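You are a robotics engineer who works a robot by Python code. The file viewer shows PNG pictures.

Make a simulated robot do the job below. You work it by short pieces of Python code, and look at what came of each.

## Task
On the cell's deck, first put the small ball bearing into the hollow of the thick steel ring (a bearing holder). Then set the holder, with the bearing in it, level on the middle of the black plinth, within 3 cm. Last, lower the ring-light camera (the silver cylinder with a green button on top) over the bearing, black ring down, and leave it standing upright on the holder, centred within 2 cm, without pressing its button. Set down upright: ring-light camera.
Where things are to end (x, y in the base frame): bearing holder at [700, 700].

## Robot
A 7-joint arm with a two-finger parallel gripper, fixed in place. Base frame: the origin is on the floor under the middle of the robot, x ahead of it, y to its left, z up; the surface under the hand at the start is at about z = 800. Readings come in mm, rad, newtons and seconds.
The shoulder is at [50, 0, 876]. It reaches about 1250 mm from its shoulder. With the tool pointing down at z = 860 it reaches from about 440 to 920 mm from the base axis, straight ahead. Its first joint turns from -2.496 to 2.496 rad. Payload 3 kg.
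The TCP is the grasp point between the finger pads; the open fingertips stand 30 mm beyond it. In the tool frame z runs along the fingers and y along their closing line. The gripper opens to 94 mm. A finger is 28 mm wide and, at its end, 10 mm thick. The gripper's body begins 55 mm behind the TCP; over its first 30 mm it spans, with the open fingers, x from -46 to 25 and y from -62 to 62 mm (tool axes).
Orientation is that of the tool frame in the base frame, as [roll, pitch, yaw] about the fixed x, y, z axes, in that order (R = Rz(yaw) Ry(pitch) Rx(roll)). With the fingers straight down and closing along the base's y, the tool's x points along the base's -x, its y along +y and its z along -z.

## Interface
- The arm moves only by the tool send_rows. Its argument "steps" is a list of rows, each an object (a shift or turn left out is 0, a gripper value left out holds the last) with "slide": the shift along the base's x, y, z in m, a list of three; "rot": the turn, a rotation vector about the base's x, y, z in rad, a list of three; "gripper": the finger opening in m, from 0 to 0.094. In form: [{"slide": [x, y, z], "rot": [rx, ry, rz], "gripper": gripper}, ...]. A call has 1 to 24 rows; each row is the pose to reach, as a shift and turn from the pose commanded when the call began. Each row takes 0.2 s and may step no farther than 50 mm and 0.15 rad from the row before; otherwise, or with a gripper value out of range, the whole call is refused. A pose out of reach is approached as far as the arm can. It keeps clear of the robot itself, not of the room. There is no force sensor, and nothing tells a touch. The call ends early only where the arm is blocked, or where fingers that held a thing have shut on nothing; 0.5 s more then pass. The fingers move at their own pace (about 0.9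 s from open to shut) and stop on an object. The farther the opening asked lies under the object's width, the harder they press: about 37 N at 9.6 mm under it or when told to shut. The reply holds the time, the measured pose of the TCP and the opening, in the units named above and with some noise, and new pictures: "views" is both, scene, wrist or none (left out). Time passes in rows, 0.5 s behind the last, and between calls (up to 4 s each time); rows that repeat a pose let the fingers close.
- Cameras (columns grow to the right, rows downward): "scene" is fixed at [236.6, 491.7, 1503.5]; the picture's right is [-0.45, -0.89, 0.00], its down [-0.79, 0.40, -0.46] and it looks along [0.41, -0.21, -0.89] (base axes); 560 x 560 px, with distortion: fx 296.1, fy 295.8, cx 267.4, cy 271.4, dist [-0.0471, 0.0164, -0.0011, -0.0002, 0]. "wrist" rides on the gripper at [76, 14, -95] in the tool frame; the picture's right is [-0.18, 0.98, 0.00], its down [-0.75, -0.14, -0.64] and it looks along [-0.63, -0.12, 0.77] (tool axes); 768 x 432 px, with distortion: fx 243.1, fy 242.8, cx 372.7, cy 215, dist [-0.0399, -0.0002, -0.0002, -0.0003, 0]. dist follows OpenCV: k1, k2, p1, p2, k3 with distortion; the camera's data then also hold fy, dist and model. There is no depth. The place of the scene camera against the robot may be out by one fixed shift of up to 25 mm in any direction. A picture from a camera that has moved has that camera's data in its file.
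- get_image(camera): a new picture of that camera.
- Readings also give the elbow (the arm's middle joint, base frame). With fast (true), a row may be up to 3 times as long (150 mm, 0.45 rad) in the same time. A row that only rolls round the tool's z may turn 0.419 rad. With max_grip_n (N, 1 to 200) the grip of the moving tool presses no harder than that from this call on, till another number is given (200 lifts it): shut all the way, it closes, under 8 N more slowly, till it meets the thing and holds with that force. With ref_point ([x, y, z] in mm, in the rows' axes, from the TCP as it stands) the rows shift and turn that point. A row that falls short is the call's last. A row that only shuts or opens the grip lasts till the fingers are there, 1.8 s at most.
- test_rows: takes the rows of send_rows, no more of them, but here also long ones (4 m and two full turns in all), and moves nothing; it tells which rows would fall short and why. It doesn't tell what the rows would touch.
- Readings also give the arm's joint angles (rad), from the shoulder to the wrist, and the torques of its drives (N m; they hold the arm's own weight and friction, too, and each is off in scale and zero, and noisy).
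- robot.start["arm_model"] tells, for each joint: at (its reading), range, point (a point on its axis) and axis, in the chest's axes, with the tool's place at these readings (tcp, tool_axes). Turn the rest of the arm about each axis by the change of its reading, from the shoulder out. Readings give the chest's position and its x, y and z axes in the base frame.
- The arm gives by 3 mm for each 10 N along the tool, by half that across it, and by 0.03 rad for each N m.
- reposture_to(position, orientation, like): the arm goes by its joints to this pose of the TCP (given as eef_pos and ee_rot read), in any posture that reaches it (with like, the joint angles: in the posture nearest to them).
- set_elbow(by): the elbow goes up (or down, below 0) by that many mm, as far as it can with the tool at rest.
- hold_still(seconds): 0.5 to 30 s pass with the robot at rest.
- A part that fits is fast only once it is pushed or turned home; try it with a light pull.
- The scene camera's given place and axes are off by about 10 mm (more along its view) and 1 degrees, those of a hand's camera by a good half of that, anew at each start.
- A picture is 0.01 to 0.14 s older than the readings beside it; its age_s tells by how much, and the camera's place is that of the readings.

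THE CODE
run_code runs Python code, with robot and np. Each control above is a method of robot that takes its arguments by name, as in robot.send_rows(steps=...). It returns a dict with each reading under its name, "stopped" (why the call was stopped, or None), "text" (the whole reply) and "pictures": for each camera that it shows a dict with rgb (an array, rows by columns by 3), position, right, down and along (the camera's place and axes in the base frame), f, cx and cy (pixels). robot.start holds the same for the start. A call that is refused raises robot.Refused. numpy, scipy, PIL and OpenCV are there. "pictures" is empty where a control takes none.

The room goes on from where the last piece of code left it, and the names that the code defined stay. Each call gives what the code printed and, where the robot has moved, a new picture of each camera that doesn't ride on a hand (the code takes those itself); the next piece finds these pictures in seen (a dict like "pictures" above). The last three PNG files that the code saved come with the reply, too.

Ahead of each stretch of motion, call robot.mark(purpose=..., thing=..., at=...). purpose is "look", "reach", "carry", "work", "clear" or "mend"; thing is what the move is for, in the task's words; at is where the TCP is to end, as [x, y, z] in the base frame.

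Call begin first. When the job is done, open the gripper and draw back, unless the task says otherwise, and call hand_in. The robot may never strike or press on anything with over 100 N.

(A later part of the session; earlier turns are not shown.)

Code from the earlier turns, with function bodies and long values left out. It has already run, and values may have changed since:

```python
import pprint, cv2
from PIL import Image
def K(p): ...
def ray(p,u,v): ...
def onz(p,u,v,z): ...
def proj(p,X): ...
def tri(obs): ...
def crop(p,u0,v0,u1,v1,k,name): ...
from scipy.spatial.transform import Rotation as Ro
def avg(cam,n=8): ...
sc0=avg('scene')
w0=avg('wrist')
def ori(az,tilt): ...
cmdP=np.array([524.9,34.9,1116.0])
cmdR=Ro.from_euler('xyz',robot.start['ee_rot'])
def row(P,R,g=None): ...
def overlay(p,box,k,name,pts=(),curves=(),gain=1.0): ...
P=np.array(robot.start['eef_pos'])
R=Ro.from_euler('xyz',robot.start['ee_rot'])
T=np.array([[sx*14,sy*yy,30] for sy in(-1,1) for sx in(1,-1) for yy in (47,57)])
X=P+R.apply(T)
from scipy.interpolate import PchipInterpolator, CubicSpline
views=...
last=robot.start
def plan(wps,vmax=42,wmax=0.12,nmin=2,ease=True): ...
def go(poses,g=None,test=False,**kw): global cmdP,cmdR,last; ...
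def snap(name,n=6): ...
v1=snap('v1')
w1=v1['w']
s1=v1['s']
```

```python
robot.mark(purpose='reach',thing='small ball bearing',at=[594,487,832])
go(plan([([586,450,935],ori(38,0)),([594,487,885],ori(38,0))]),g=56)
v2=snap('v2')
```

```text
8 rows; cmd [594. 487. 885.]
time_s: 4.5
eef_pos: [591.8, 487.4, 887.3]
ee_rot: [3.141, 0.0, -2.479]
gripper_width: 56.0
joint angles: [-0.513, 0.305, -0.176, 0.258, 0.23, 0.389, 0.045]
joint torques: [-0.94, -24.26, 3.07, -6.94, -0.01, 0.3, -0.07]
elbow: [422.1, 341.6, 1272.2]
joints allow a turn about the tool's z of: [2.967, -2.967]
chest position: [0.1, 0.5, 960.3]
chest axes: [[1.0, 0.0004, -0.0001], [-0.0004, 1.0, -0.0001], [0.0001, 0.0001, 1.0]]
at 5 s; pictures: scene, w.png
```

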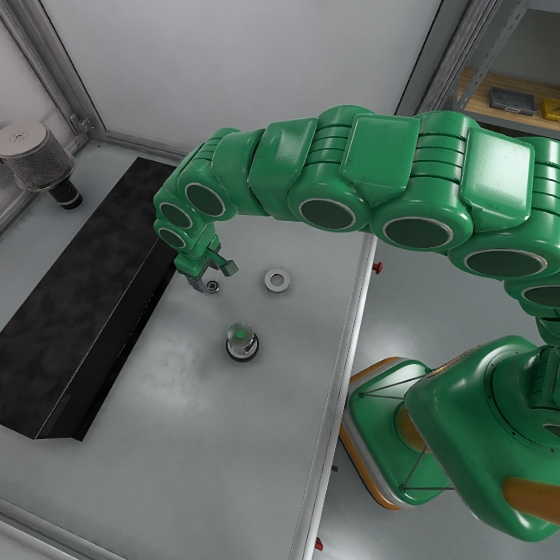

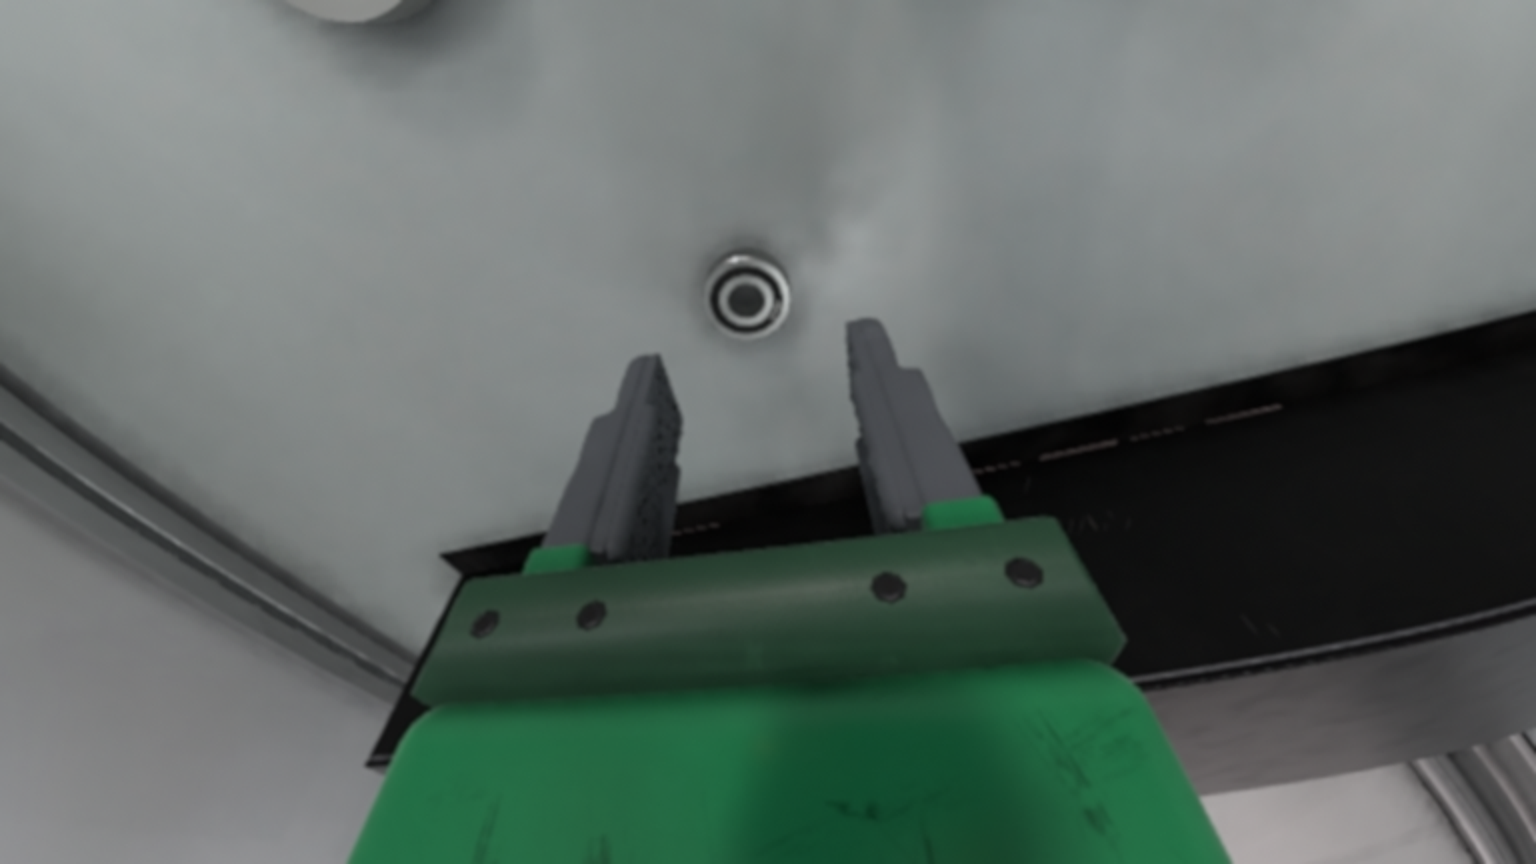

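```python
w2=v2['w'];s2=v2['s']
def tiles(items,name,h=12,k=12,cols=5,gain=1.0):
    """items: (pic,u,v,label) -> tiles centred on the guess, with a cross at it"""
    ims=[]
    for p,u,v,l in items:
        M=np.array([[1/k,0,u-h],[0,1/k,v-h]])
        im=cv2.warpAffine(p['rgb'],M,(2*h*k,2*h*k),flags=cv2.INTER_CUBIC|cv2.WARP_INVERSE_MAP,borderMode=cv2.BORDER_REPLICATE).astype(float)
        im=np.ascontiguousarray(((im-im.min())/(im.max()-im.min())*255).astype(np.uint8))
        cv2.drawMarker(im,(h*k,h*k),(255,0,0),cv2.MARKER_CROSS,12,1)
        cv2.putText(im,l,(4,16),0,.5,(255,255,0),1);cv2.rectangle(im,(0,0),(2*h*k-1,2*h*k-1),(0,0,255),1)
        ims.append(im)
    while len(ims)%cols: ims.append(np.zeros_like(ims[0]))
    Image.fromarray(np.vstack([np.hstack(ims[i:i+cols]) for i in range(0,len(ims),cols)])).save(name)
pics=dict(w0=w0,w1=w1,w2=w2,s0=sc0,s1=s1,s2=s2)
obs=[('bear','w0',663.5,82),('bear','w1',503.5,175.5),('bear','w2',372.7,149.7),('bear','s0',212,285.3),
('hold','w0',579,55.7),('hold','w1',414.5,103),('hold','s0',276.6,279.4),
('foot','w0',556,211.7),('foot','w1',383,270.7),('foot','w2',218.5,276.5),('foot','s0',212.5,204),
('top','w0',595,253),('top','w2',184,378.5),('top','s0',198.5,172.5),
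('btn','w1',671.5,42.3),('btn','s0',239.8,333.5),
('scr1','w0',359.8,155.7),('scr1','w1',111,114.7),('scr2','w0',373.2,164),('scr2','w1',133.2,133.7),('scr1','s0',366.3,207.3),('scr2','s0',356.6,205.3),
('dot','w0',381.3,153.8),('dot','w1',158.5,126.5)]
tiles([(pics[p],u,v,n+' '+p) for n,p,u,v in obs],'a.png',h=12,k=10)
fobs=[('w1',(14,-47,30),300.7,181.5),('w1',(-14,-47,30),315,213.5),('w1',(14,47,30),455.1,155.3),('w1',(-14,47,30),454.8,193.5),
('w2',(14,-28,30),329.3,176.5),('w2',(-14,-28,30),341,209),('w2',(14,28,30),422.7,160.7),('w2',(-14,28,30),425.5,197),
('s0',(14,-47,30),440.5,161.5),('s0',(-14,-47,30),431.5,152.5),('s0',(14,57,30),399.5,177.3),('s0',(-14,57,30),390.5,168),
('s1',(14,-47,30),310.2,222.3),('s1',(14,57,30),281,254),('s1',(-14,57,30),271,247.3)]
tiles([(pics[p],u,v,p+str(t)) for p,t,u,v in fobs],'b.png',h=12,k=10)
crop(w2,300,110,460,230,8,'c.png')
def camR(p): 
    M=np.array([p['right'],p['down'],p['along']]).T;U,_,Vt=np.linalg.svd(M);return Ro.from_matrix(U@Vt)
for v in views: print(v['R'].inv().apply(v['w']['position']-v['P']), (v['R'].inv()*camR(v['w'])).as_rotvec()*1000)
```

```text
[ 78.6  14.8 -95.2] [-506.8 -609.  1677.5]
[ 76.7  15.2 -95. ] [-505.5 -608.1 1676.8]
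[ 76.5  15.8 -95.8] [-503.  -608.5 1679.3]
at 5 s; pictures: a.png, b.png, c.png
```

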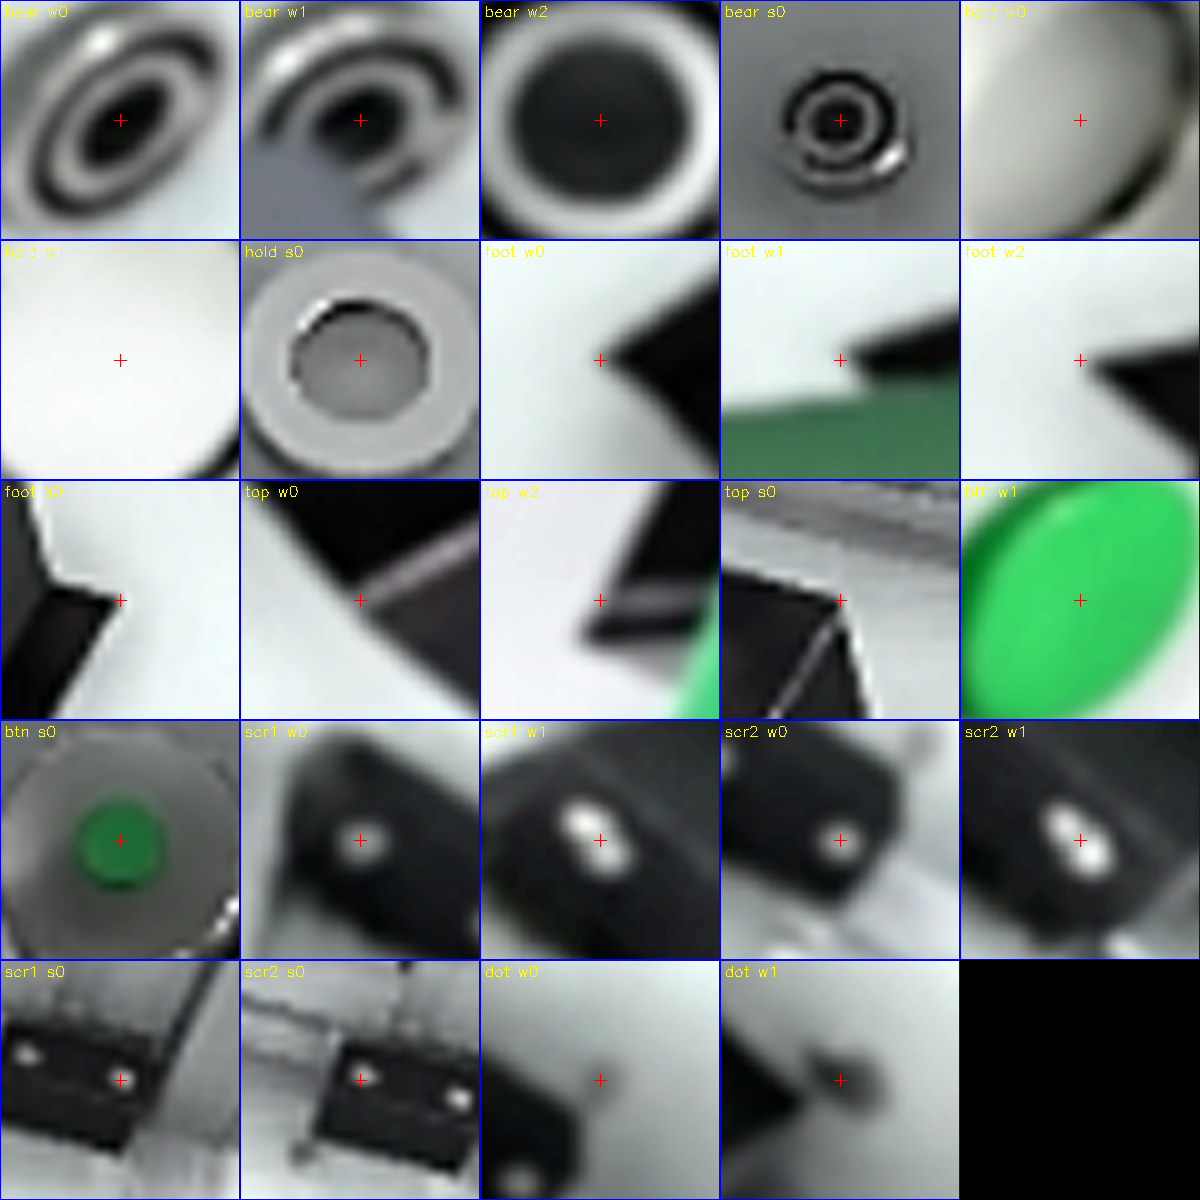

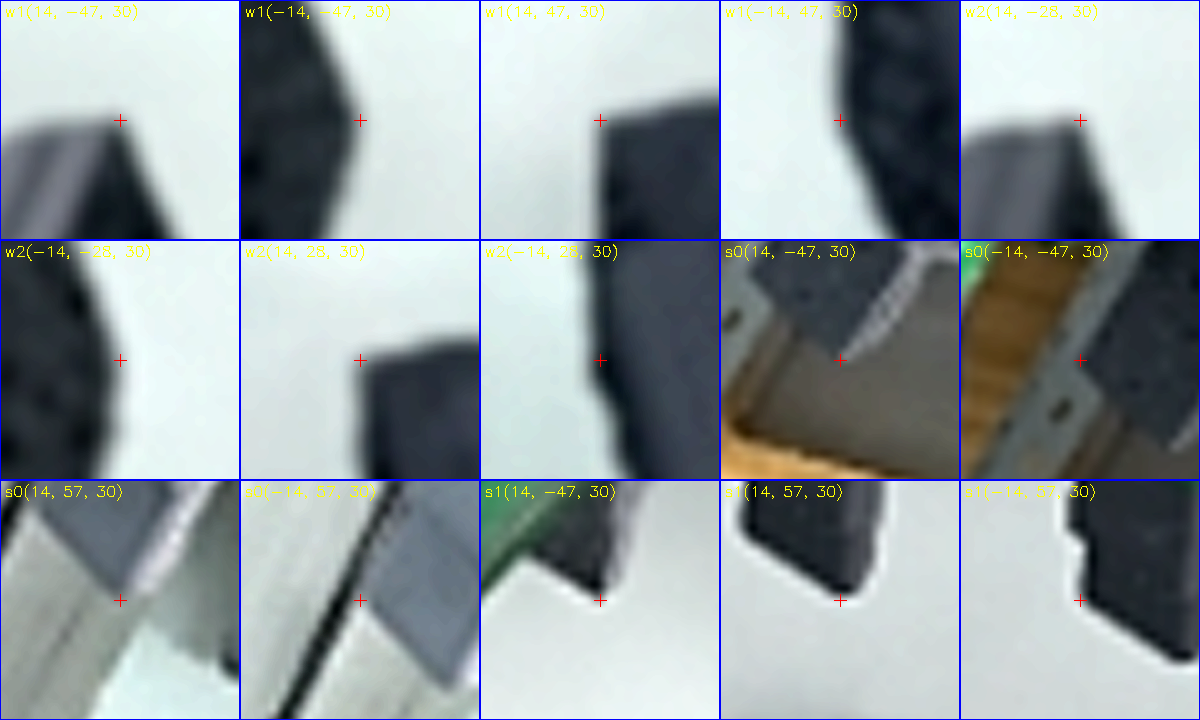

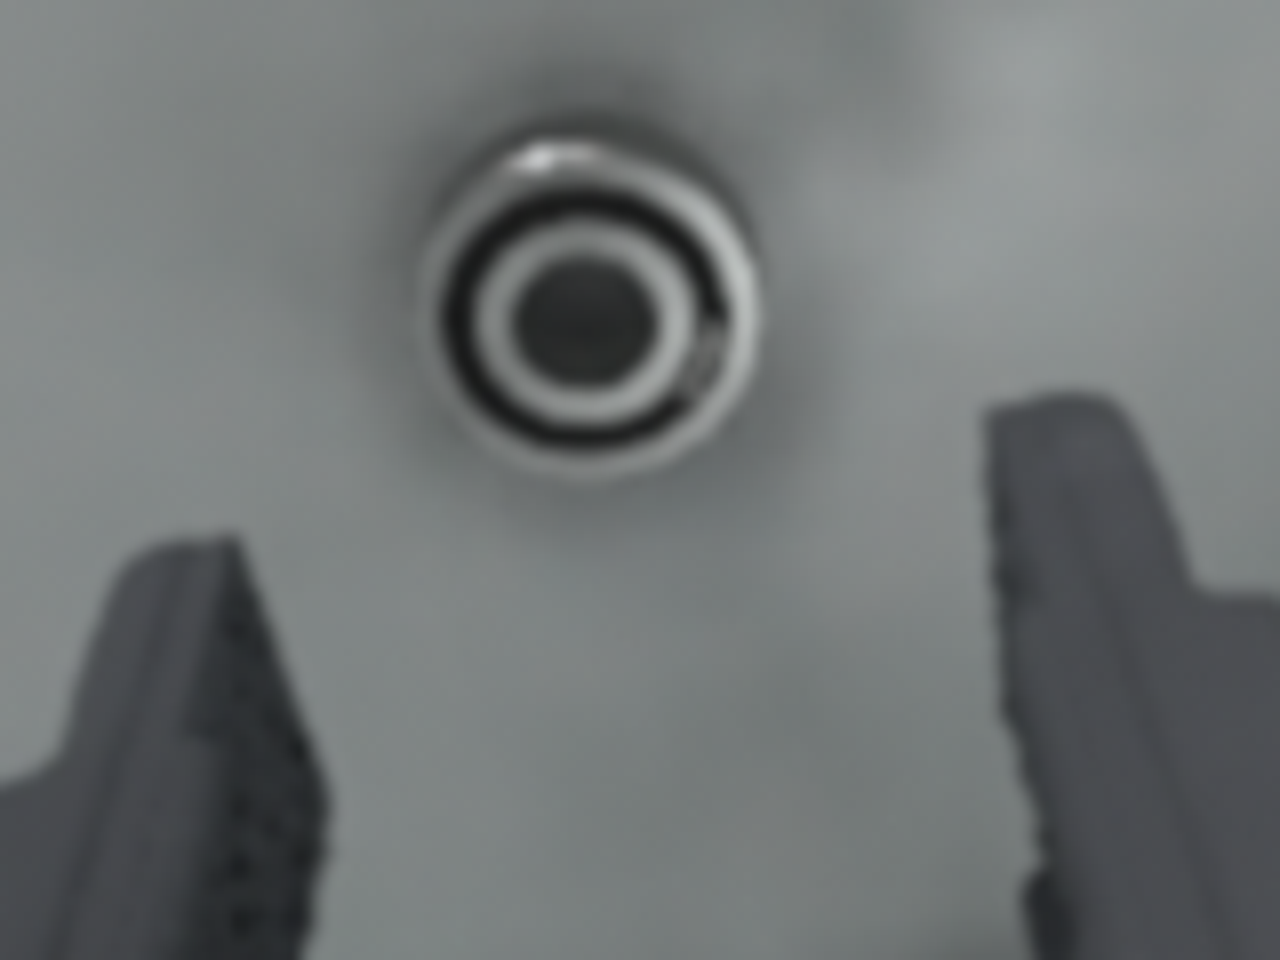

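```python
from scipy.optimize import least_squares
for i in range(3): 
    q=robot.get_image(camera='wrist');print(q['pictures']['wrist']['position'],q['text'])
print(w2['position'])
w2=v2['w']=pics['w2']=avg('wrist',6); s2=v2['s']=pics['s2']=avg('scene',6)
mt=np.array([78.3,14.7,-95.2]); mR=views[0]['R'].inv()*camR(w0)
def toolpose(w):
    R=camR(w)*mR.inv(); return w['position']-R.apply(mt),R
for v in views: P,R=toolpose(v['w']);print(P,R.as_euler('xyz',degrees=True))
tiles([(w2,372.7,149.7,'b'),(w2,218.5,276.8,'f'),(w2,184,378.5,'t')],'a.png')
crop(s2,165,225,255,315,12,'b.png')
def mk(p,pos,R):
    q=dict(p);M=R.as_matrix();q['position']=pos;q['right'],q['down'],q['along']=M[:,0],M[:,1],M[:,2];return q
def cw(w,x,dp=np.zeros(6)):
    P,R=toolpose(w);P=P+dp[:3];R=Ro.from_rotvec(dp[3:]/1000)*R
    return mk(w,P+R.apply(mt+x[:3]),R*Ro.from_rotvec(x[3:6]/1000)*mR)
def cs(s,x): return mk(s,s['position']+x[6:9],Ro.from_rotvec(x[9:12]/1000)*camR(s))
def BA(obs,fobs,verbose=True):
    names=sorted({o[0] for o in obs});ws=sorted(k for k in pics if k[0]=='w')
    X0=[tri([(pics[p],u,v) for n,p,u,v in obs if n==m])[0] for m in names]
    nb=15
    def un(x): return {w:x[nb+6*i:nb+6*i+6] for i,w in enumerate(ws)},dict(zip(names,x[nb+6*len(ws):].reshape(-1,3)))
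    def res(x):
        dp,X=un(x);C={k:(cw(p,x,dp[k]) if k[0]=='w' else cs(p,x)) for k,p in pics.items()}
        r=[(proj(C[p],X[n])[0]-[u,v])/(.6 if n in('foot','top') else .35) for n,p,u,v in obs]
        for p,t,u,v in fobs:
            k='w'+p[1:];P,R=toolpose(pics[k]);P=P+dp[k][:3];R=Ro.from_rotvec(dp[k][3:]/1000)*R
            t=np.array(t,float);t=t+np.sign(t)*x[12:15]
            r.append((proj(C[p],P+R.apply(t))[0]-[u,v])/(np.array([.5,.5 if t[0]>0 else 1.5]) if p[0]=='w' else 1.0))
        r+= [x[:3]/4,x[3:6]/9,x[6:9]/18,x[9:12]/15,x[12:15]/[1,.7,.5]]+[d/[.4,.4,.4,1.5,1.5,1.5] for d in dp.values()]
        return np.concatenate(r)
    s=least_squares(res,np.r_[np.zeros(nb+6*len(ws)),np.ravel(X0)])
    sd=np.sqrt(np.diag(np.linalg.inv(s.jac.T@s.jac)));dp,X=un(s.x);_,S=un(sd)
    if verbose:
        print('cost',s.cost,'\nx',s.x[:nb],'\nsd',sd[:nb])
        for n in names:print(n,X[n],S[n])
        print('res',s.fun[:2*(len(obs)+len(fobs))])
    return s.x[:nb],X,dp
cal,X,dp=BA(obs,fobs)
```

```text
[521.8 452.7 983.1] taken
[521.8 452.7 983.1] taken
[521.8 452.7 983.1] taken
[521.8 452.7 983.1]
[ 524.6   35.  1116. ] [-179.9   -0.1 -180. ]
[ 553.9  290.7 1000.6] [ 179.8   -0.1 -154.1]
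[592.5 488.9 887.7] [-180.    -0.2 -142.1]
cost 18.711615378051867 
x [  6.3  -0.9  -4.7   8.1   1.3  10.4  15.3  19.  -12.9 -19.7   6.2   4.6
  -0.6   0.6   0.1] 
sd [0.9 0.4 1.1 2.2 3.9 2.4 3.  3.3 2.6 4.3 4.7 3.  0.3 0.3 0.5]
bear [592.6 484.1 807.5] [1.1 0.7 2. ]
btn [422.5 476.3 897.9] [0.8 1.1 1.7]
dot [643.8  21.8 794.1] [1.7 1.  2. ]
foot [848.2 383.3 799.6] [2.1 1.1 2. ]
hold [533.9 329.4 812.5] [1.  0.7 1.9]
scr1 [628.8 -15.2 816.8] [1.6 1.  1.9]
scr2 [648.3   5.3 817.4] [1.6 1.  1.9]
top [863.8 400.1 913.5] [2.  1.  1.8]
res [ 0.4 -0.2 -0.7  0.2 -0.1 -0.  -0.4  0.4  0.   0.1  0.1  0.3  0.6  0.6
 -0.4 -0.9  0.  -0.7  0.2  0.9  0.4 -0.7 -0.6  0.3  0.2  0.6  0.4  1.3
 -0.  -0.2 -0.6 -0.5  0.1  0.8 -0.1 -0.6 -0.1 -0.6  0.2 -0.  -0.7  0.3
  0.3 -1.2  0.4  1.3  0.1 -0.9 -0.4  0.4  0.1  0.2  0.5 -0.4 -0.2 -0.7
  0.   0.3  0.5  0.5 -0.3 -0.2 -0.4 -0.   0.1 -0.1  0.2  0.4  0.   0.1
  0.4  0.2 -0.2 -0.3  0.3  0.  -0.1 -0.2]
at 5 s; pictures: a.png, b.png
```

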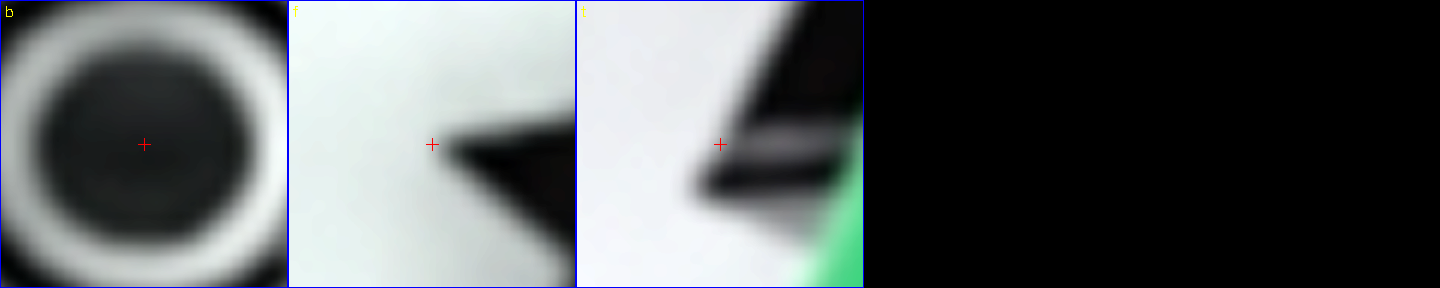

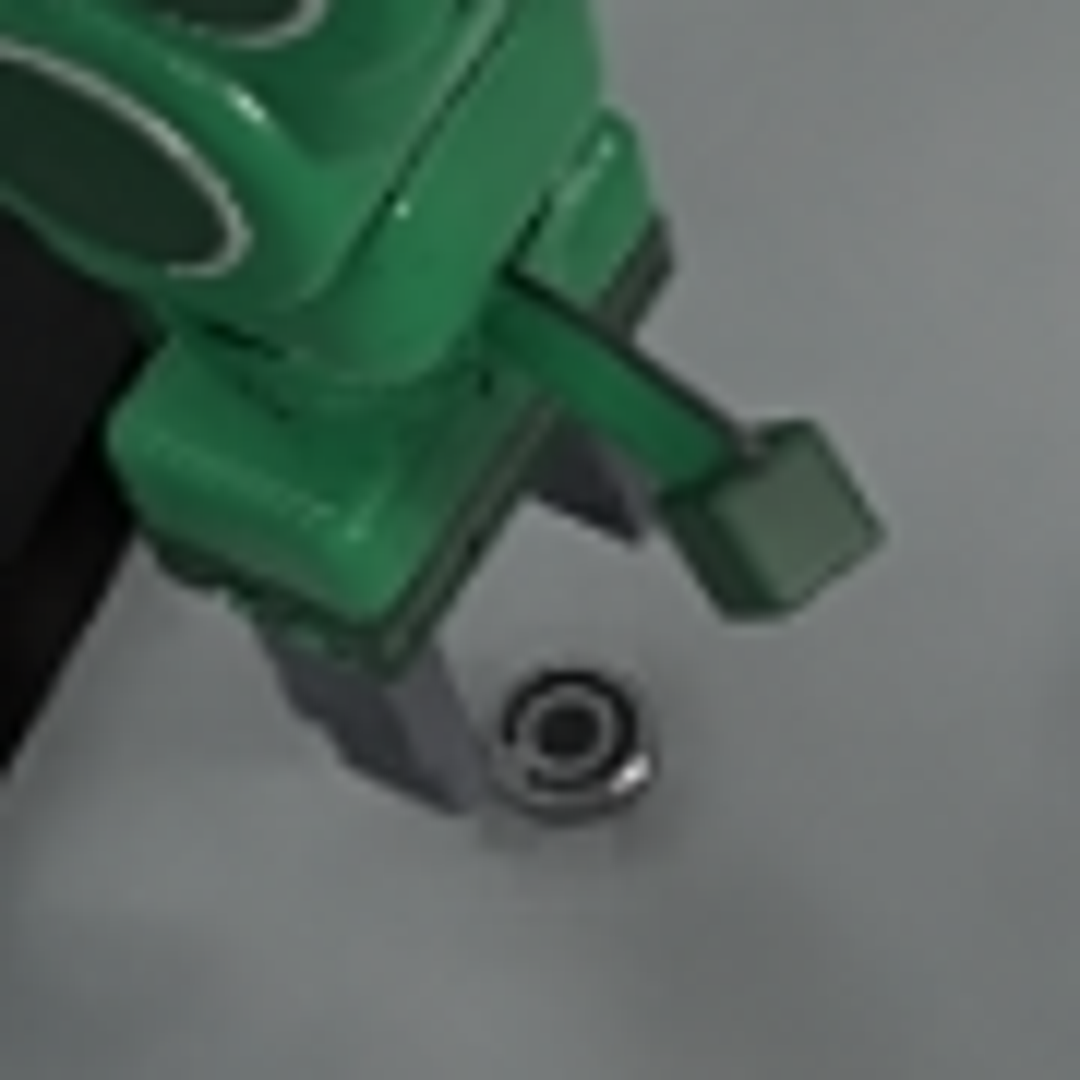

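```python
def circ(c,r,z=None,n=60):
    a=np.linspace(0,2*np.pi,n,endpoint=False);return np.c_[c[0]+r*np.cos(a),c[1]+r*np.sin(a),np.full(n,c[2] if z is None else z)]
def CC(k): return cw(pics[k],cal,dp.get(k,np.zeros(6))) if k[0]=='w' else cs(pics[k],cal)
def ortho(p,c,half=45,k=5,rings=(),norm=True):
    g=(np.arange(2*half*k)-half*k)/k
    xx,yy=np.meshgrid(g,-g);uv=proj(p,np.c_[c[0]+xx.ravel(),c[1]+yy.ravel(),np.full(xx.size,c[2])]).astype(np.float32).reshape(*xx.shape,2)
    im=cv2.remap(p['rgb'],uv[...,0],uv[...,1],cv2.INTER_CUBIC).astype(float)
    if norm: im=(im-im.min())/(im.max()-im.min()+1e-6)*255
    im=np.ascontiguousarray(im.astype(np.uint8))
    o=p['position']
    for r,dz in rings:
        for q in circ(c,r,c[2]+dz,36):
            q=o+(q-o)*(c[2]-o[2])/(q[2]-o[2])
            cv2.circle(im,(int(round((q[0]-c[0]+half)*k)),int(round((c[1]-q[1]+half)*k))),1,(255,0,0) if dz==0 else (255,255,0),-1)
    return im
fobs+=[('s2',(14,-28,30),165+637/12-.5,225+547/12-.5)]
obs=[o if o[:2]!=('bear','w2') else ('bear','w2',372.7,150.0) for o in obs]
cal,X,dp=BA(obs,fobs,False);print(X['bear'],X['hold'])
Image.fromarray(np.hstack([ortho(CC(k),X['bear'],32,6,[(16.5,0),(16.5,-10)]) for k in('w0','w1','w2','s0')])).save('a.png')
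Image.fromarray(np.vstack([np.hstack([ortho(CC(k),X['hold'],50,6,[(32.5,0),(18,0),(32.5,-14),(18,-4)]) for k in ks]) for ks in(('w0','w1'),('w2','s0'))])).save('b.png')
```

```text
[592.8 484.3 807.4] [534.  329.4 812.5]
at 5 s; pictures: a.png, b.png
```

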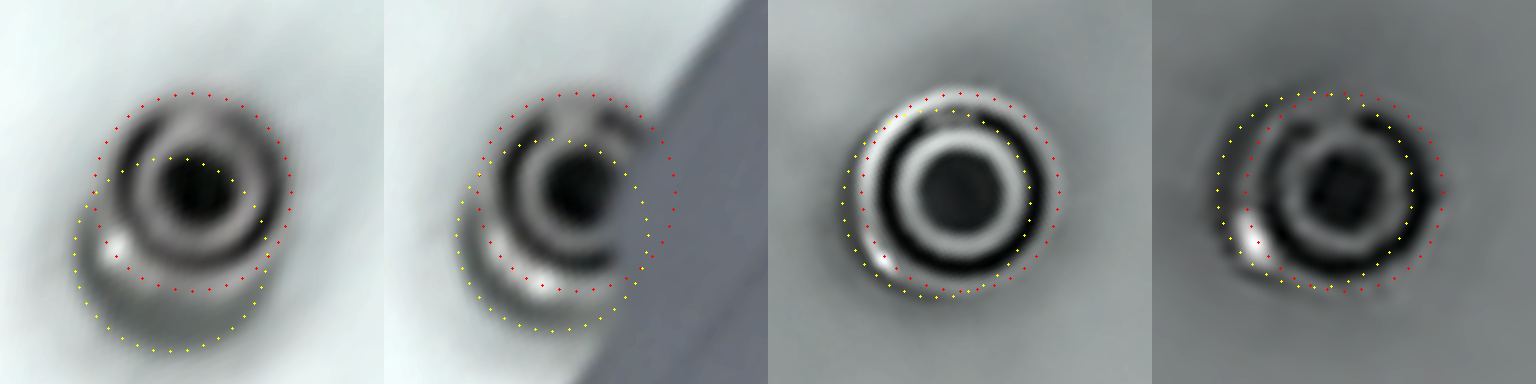

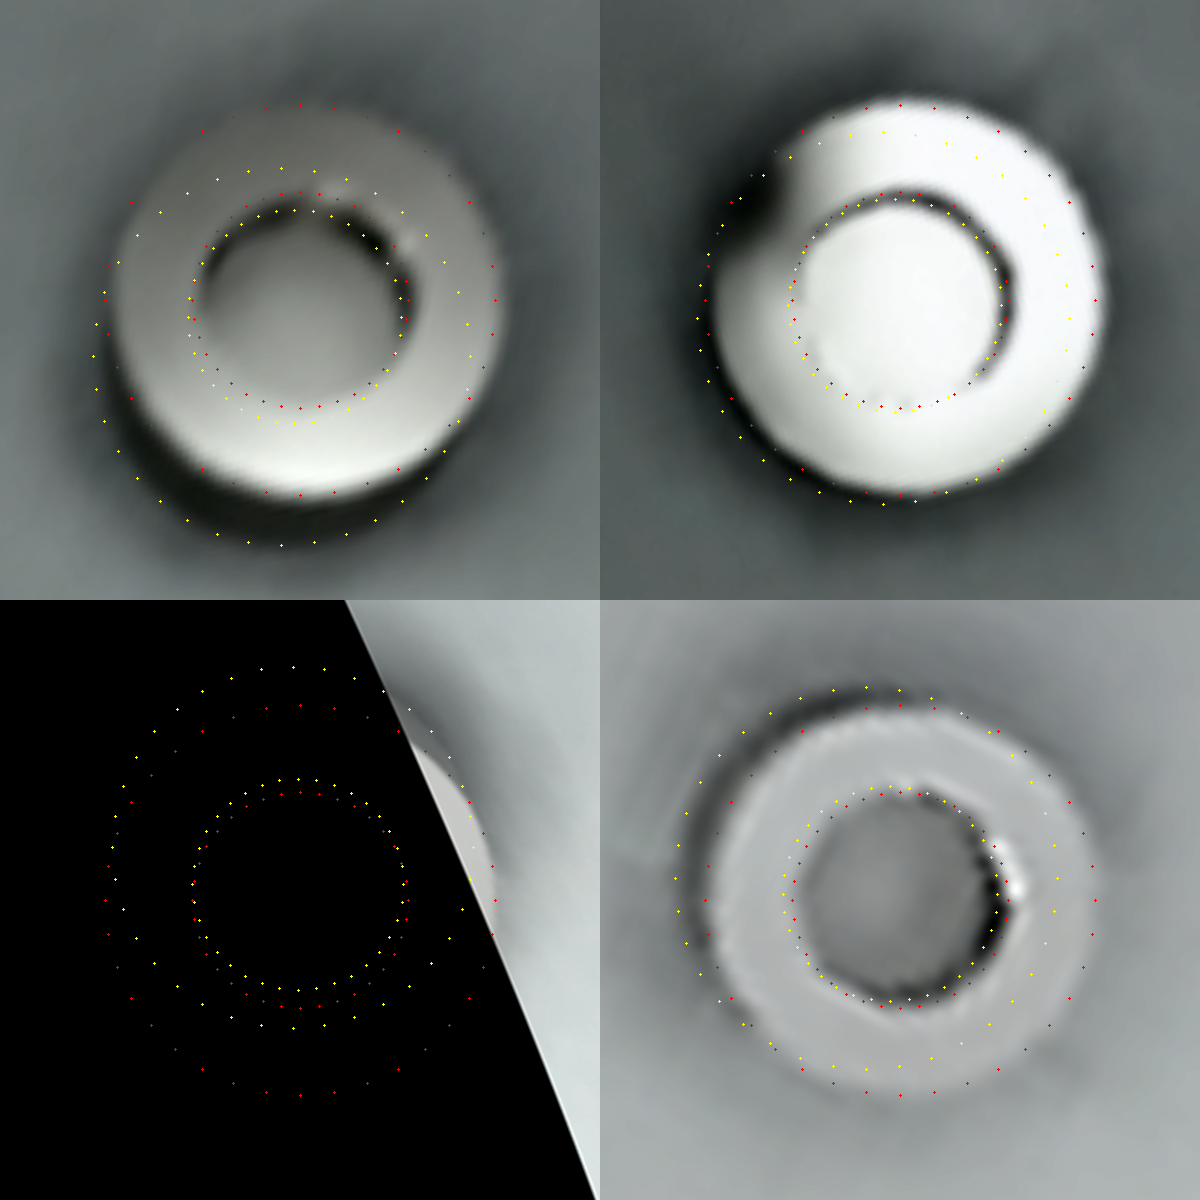

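```python
robot.mark(purpose='reach',thing='small ball bearing',at=[593,484,832])
go(plan([([593.3,484,832],ori(38,0))],vmax=25))
def snap2(n):
    v=snap('v%d'%n);pics['w%d'%n]=v['w'];pics['s%d'%n]=v['s'];P,R=toolpose(v['w']);print('tool by cam',P,R.as_euler('xyz',degrees=True));return v['w'],v['s']
w3,s3=snap2(3)
print(proj(CC('w3'),[X['bear'],X['foot'],X['top']]))
crop(w3,300,120,460,240,8,'c.png')
```

```text
4 rows; cmd [593.3 484.  832. ]
time_s: 5.7
eef_pos: [589.3, 484.4, 833.1]
ee_rot: [3.141, 0.001, -2.479]
gripper_width: 56.0
joint angles: [-0.513, 0.323, -0.182, 0.276, 0.234, 0.351, 0.038]
joint torques: [-1.1, -23.08, 2.58, -4.57, -0.12, 0.21, -0.04]
elbow: [429.4, 347.3, 1243.0]
joints allow a turn about the tool's z of: [2.967, -2.967]
chest position: [0.1, 0.5, 960.3]
chest axes: [[1.0, 0.0004, -0.0001], [-0.0004, 1.0, -0.0001], [0.0001, 0.0001, 1.0]]
tool by cam [591.1 485.  833.9] [-179.9   -0.1 -142.1]
[[376.6 191.8]
 [200.4 316.6]
 [158.1 444.2]]
at 6 s; pictures: scene, w.png, c.png
```

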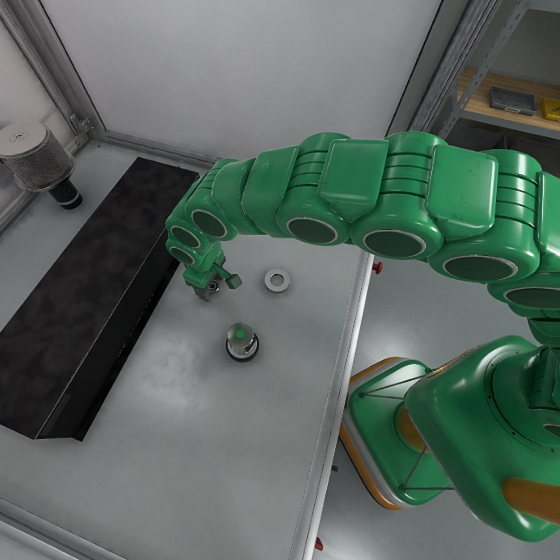

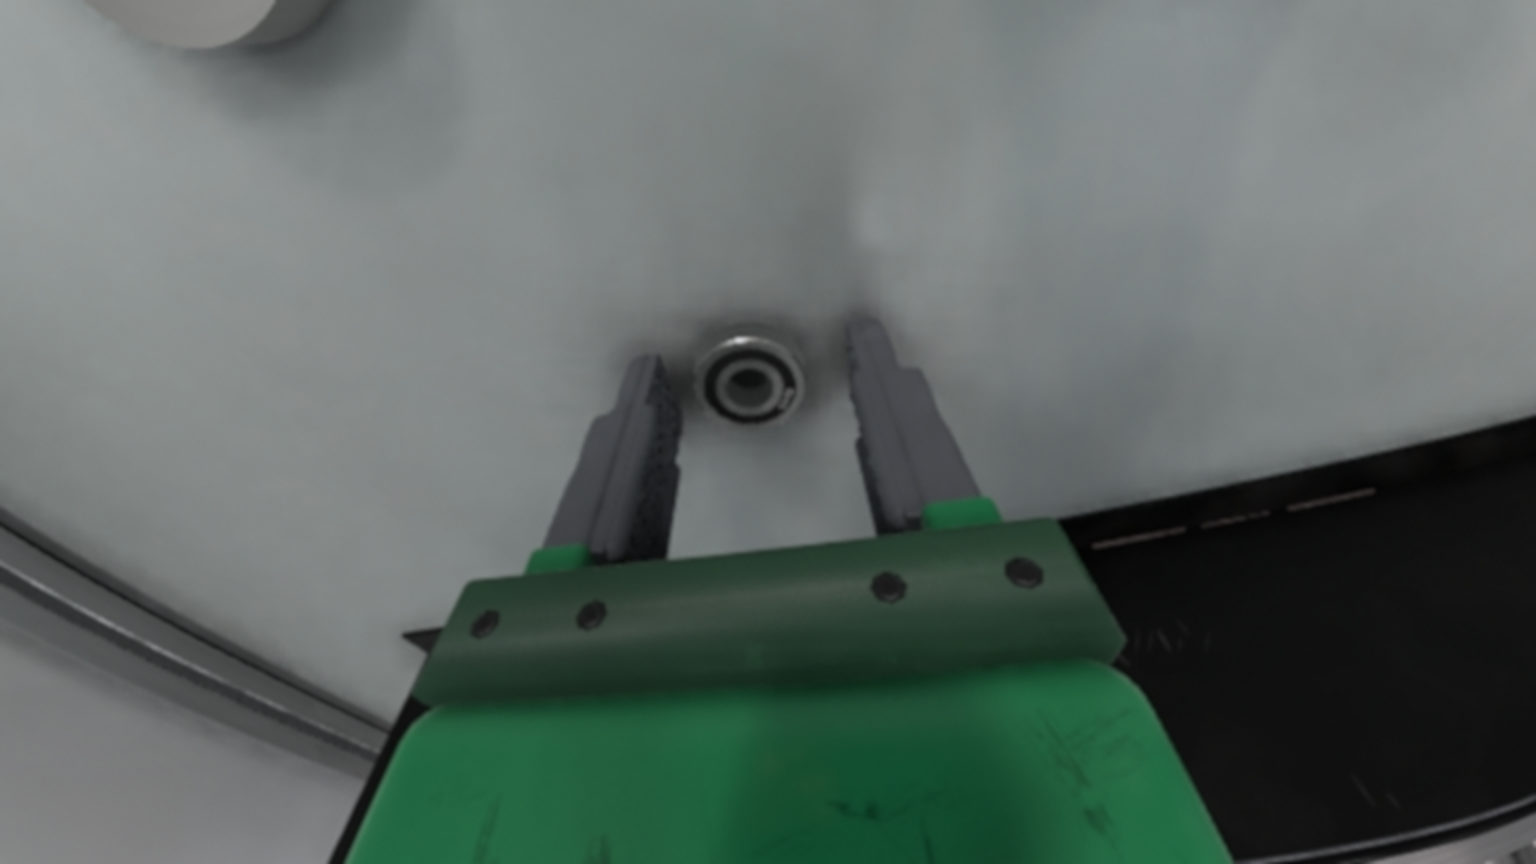

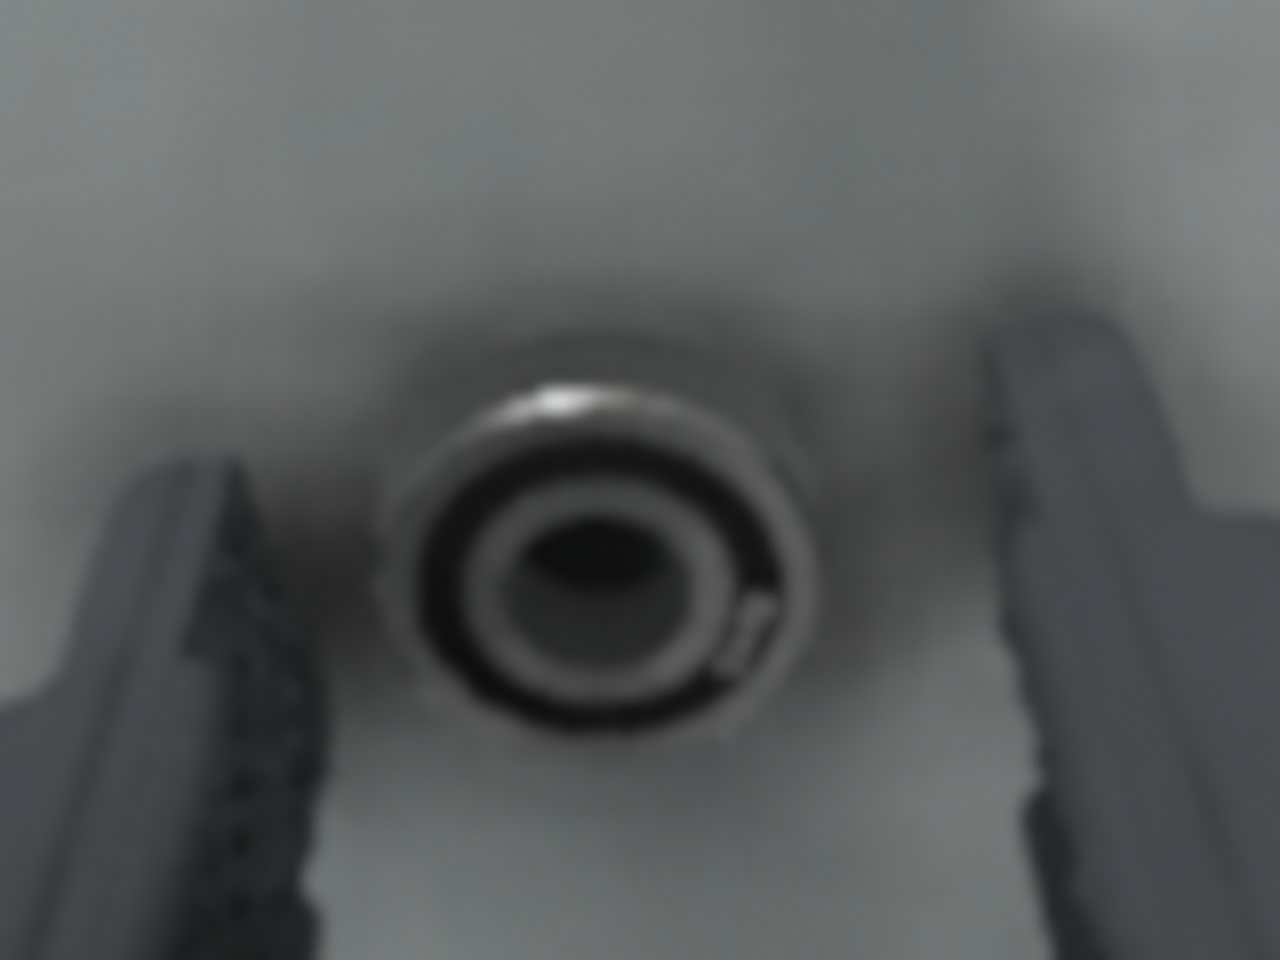

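```python
from scipy.ndimage import map_coordinates, gaussian_filter1d
def edges(p,c,r,sign,win=1.5,n=72,angs=None,R=None):
    g=p['f32'].mean(2);out=[]
    for a in (np.linspace(0,360,n,endpoint=False) if angs is None else angs):
        rr=np.linspace(r-win,r+win,61);d=np.array([np.cos(np.radians(a)),np.sin(np.radians(a)),0])
        uv=proj(p,np.array(c)+rr[:,None]*d)
        if uv.min()<1 or uv[:,0].max()>g.shape[1]-2 or uv[:,1].max()>g.shape[0]-2: continue
        v=map_coordinates(g,[uv[:,1],uv[:,0]],order=1);dv=gaussian_filter1d(v,6,order=1,mode='nearest')
        dv=np.abs(dv) if sign==0 else dv*sign;i=dv.argmax()
        if 4<i<56 and dv[i]>0: out.append([*uv[i],dv[i]])
    return np.array(out)
def onzs(p,uv,z): return np.array([onz(p,u,v,z) for u,v in uv[:,:2]])
def fitc(p,c,r,sign,win=1.5,angs=None,fixr=False,it=2):
    c=np.array(c,float);r0=r
    for _ in range(it):
        E=edges(p,c,r,sign,win,angs=angs);Q=onzs(p,E,c[2])
        s=least_squares(lambda x:np.r_[np.hypot(Q[:,0]-x[0],Q[:,1]-x[1])-(r0 if fixr else x[2]),1e-3*(x[2]-r0)],[c[0],c[1],r],loss='soft_l1',f_scale=.15)
        c[:2]=s.x[:2];r=s.x[2]
    return c,round(float(r),2),round(float(np.median(np.abs(s.fun))),2),len(Q)
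np.set_printoptions(precision=2)
for z in(804,806,808,810):
    for k,uv in(('w2',(372.7,150)),('w3',(374.3,194))):
        p=CC(k);c=onz(p,*uv,z)
        print(z,k,fitc(p,c,10.8,-1),fitc(p,c,14.2,1))
```

```text
804 w2 (array([594.4 , 485.01, 804.  ]), 11.11, 0.1, 72) (array([594.33, 485.05, 804.  ]), 14.47, 0.1, 72)
804 w3 (array([597.05, 484.82, 804.  ]), 11.09, 0.05, 72) (array([596.98, 484.87, 804.  ]), 14.84, 0.11, 72)
806 w2 (array([593.56, 484.6 , 806.  ]), 10.99, 0.1, 72) (array([593.5 , 484.65, 806.  ]), 14.31, 0.11, 72)
806 w3 (array([595.81, 484.2 , 806.  ]), 10.92, 0.05, 72) (array([595.74, 484.24, 806.  ]), 14.6, 0.11, 72)
808 w2 (array([592.73, 484.21, 808.  ]), 10.87, 0.1, 72) (array([592.66, 484.25, 808.  ]), 14.15, 0.11, 72)
808 w3 (array([594.55, 483.57, 808.  ]), 10.75, 0.05, 72) (array([594.49, 483.61, 808.  ]), 14.38, 0.1, 72)
810 w2 (array([591.89, 483.8 , 810.  ]), 10.75, 0.1, 72) (array([591.82, 483.85, 810.  ]), 13.99, 0.1, 72)
810 w3 (array([593.3 , 482.94, 810.  ]), 10.58, 0.05, 72) (array([593.23, 482.98, 810.  ]), 14.15, 0.1, 72)
at 6 s; pictures: none, as the robot has not moved
```

```python
robot.mark(purpose='reach',thing='small ball bearing',at=[595,482,832])
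Pg=np.array([595.3,481.9,832])
go([(Pg,cmdR),(Pg,cmdR)],g=[0,0],max_grip_n=22)
w4,s4=snap2(4)
crop(w4,300,120,460,240,8,'c.png')
```

```text
2 rows; cmd [595.3 481.9 832. ]
time_s: 6.7
eef_pos: [592.4, 482.2, 832.3]
ee_rot: [3.141, 0.0, -2.479]
gripper_width: 34.4
joint angles: [-0.51, 0.325, -0.182, 0.274, 0.232, 0.351, 0.035]
joint torques: [-0.98, -23.59, 2.13, -5.83, -0.11, -0.16, 0.01]
elbow: [428.9, 347.6, 1243.8]
joints allow a turn about the tool's z of: [2.967, -2.967]
chest position: [0.1, 0.5, 960.3]
chest axes: [[1.0, 0.0004, -0.0001], [-0.0004, 1.0, -0.0001], [0.0001, 0.0001, 1.0]]
tool by cam [593.67 482.56 833.14] [-179.97   -0.12 -141.92]
at 7 s; pictures: scene, w.png, c.png
```

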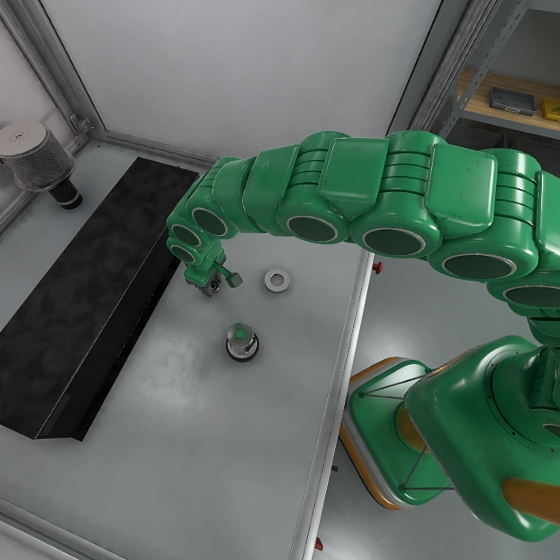

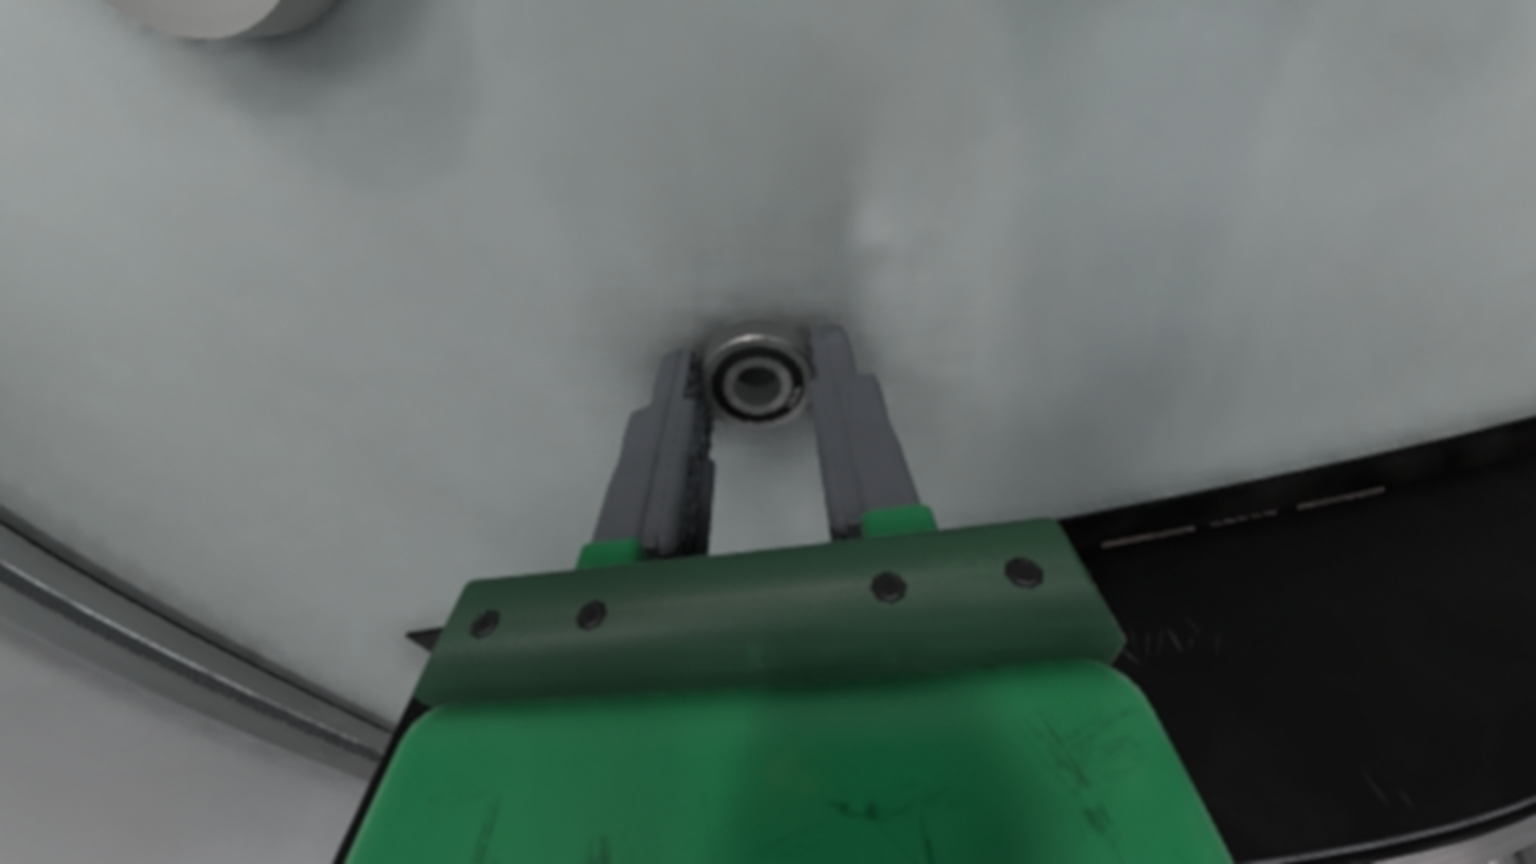

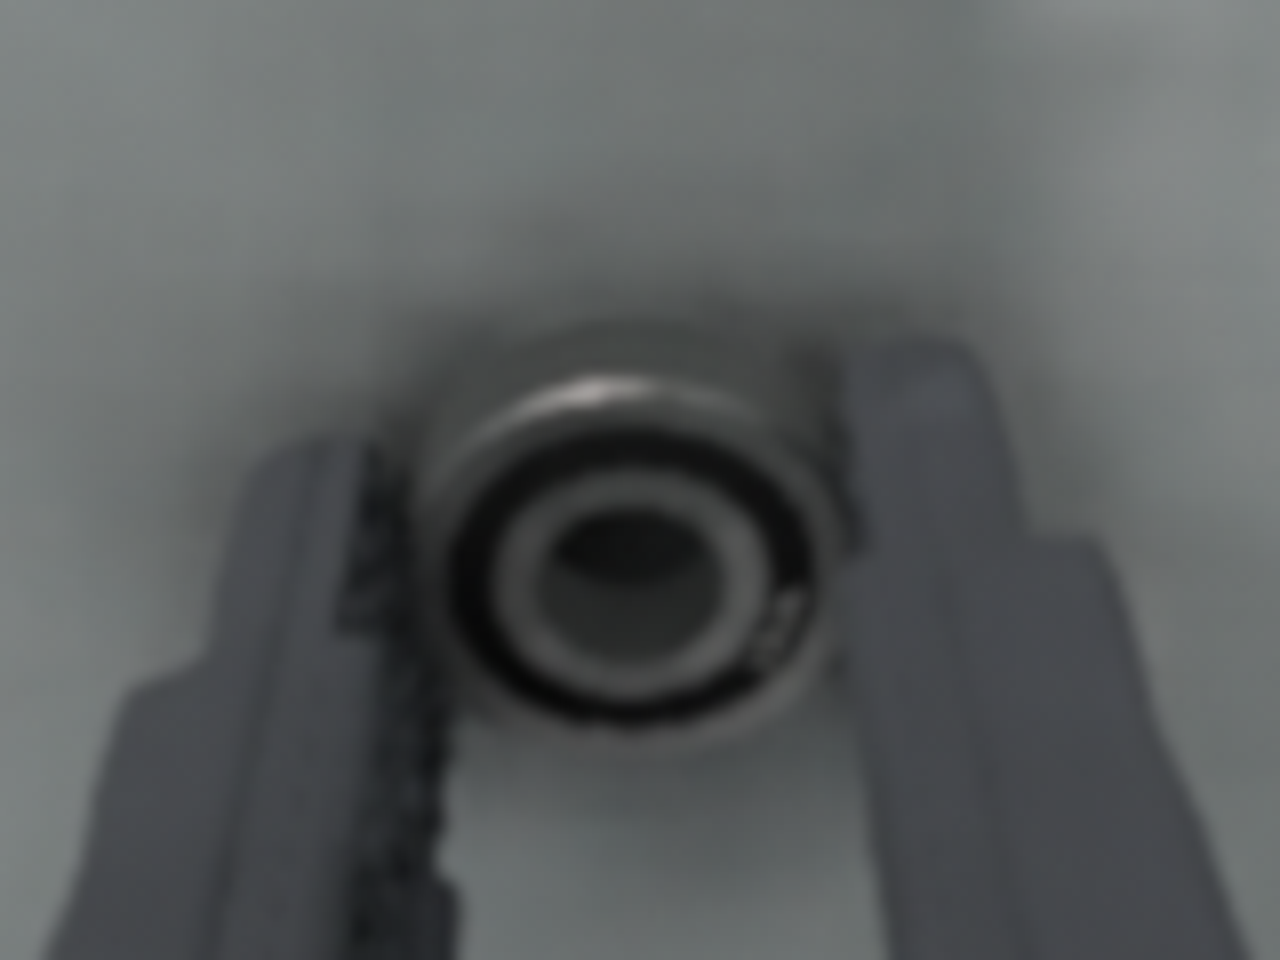

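```python
robot.mark(purpose='carry',thing='small ball bearing',at=[535,329,846])
go(plan([([594,478,868],cmdR),([565,405,895],cmdR),([535.5,329,872],cmdR)],vmax=38))
w5,s5=snap2(5)
crop(w5,300,100,460,230,8,'c.png')
```

```text
8 rows; cmd [535.5 329.  872. ]
time_s: 8.8
eef_pos: [535.9, 330.0, 871.4]
ee_rot: [3.141, 0.001, -2.479]
gripper_width: 34.0
joint angles: [-0.52, 0.209, -0.098, 0.438, 0.23, 0.257, -0.192]
joint torques: [-0.68, -19.89, 0.63, -4.61, 0.05, -0.29, 0.0]
elbow: [391.0, 256.8, 1326.6]
joints allow a turn about the tool's z of: [3.491, -3.316]
chest position: [0.1, 0.5, 960.3]
chest axes: [[1.0, 0.0004, -0.0001], [-0.0004, 1.0, -0.0001], [0.0001, 0.0001, 1.0]]
tool by cam [537.89 331.12 872.22] [-179.85   -0.01 -142.  ]
at 9 s; pictures: scene, w.png, c.png
```

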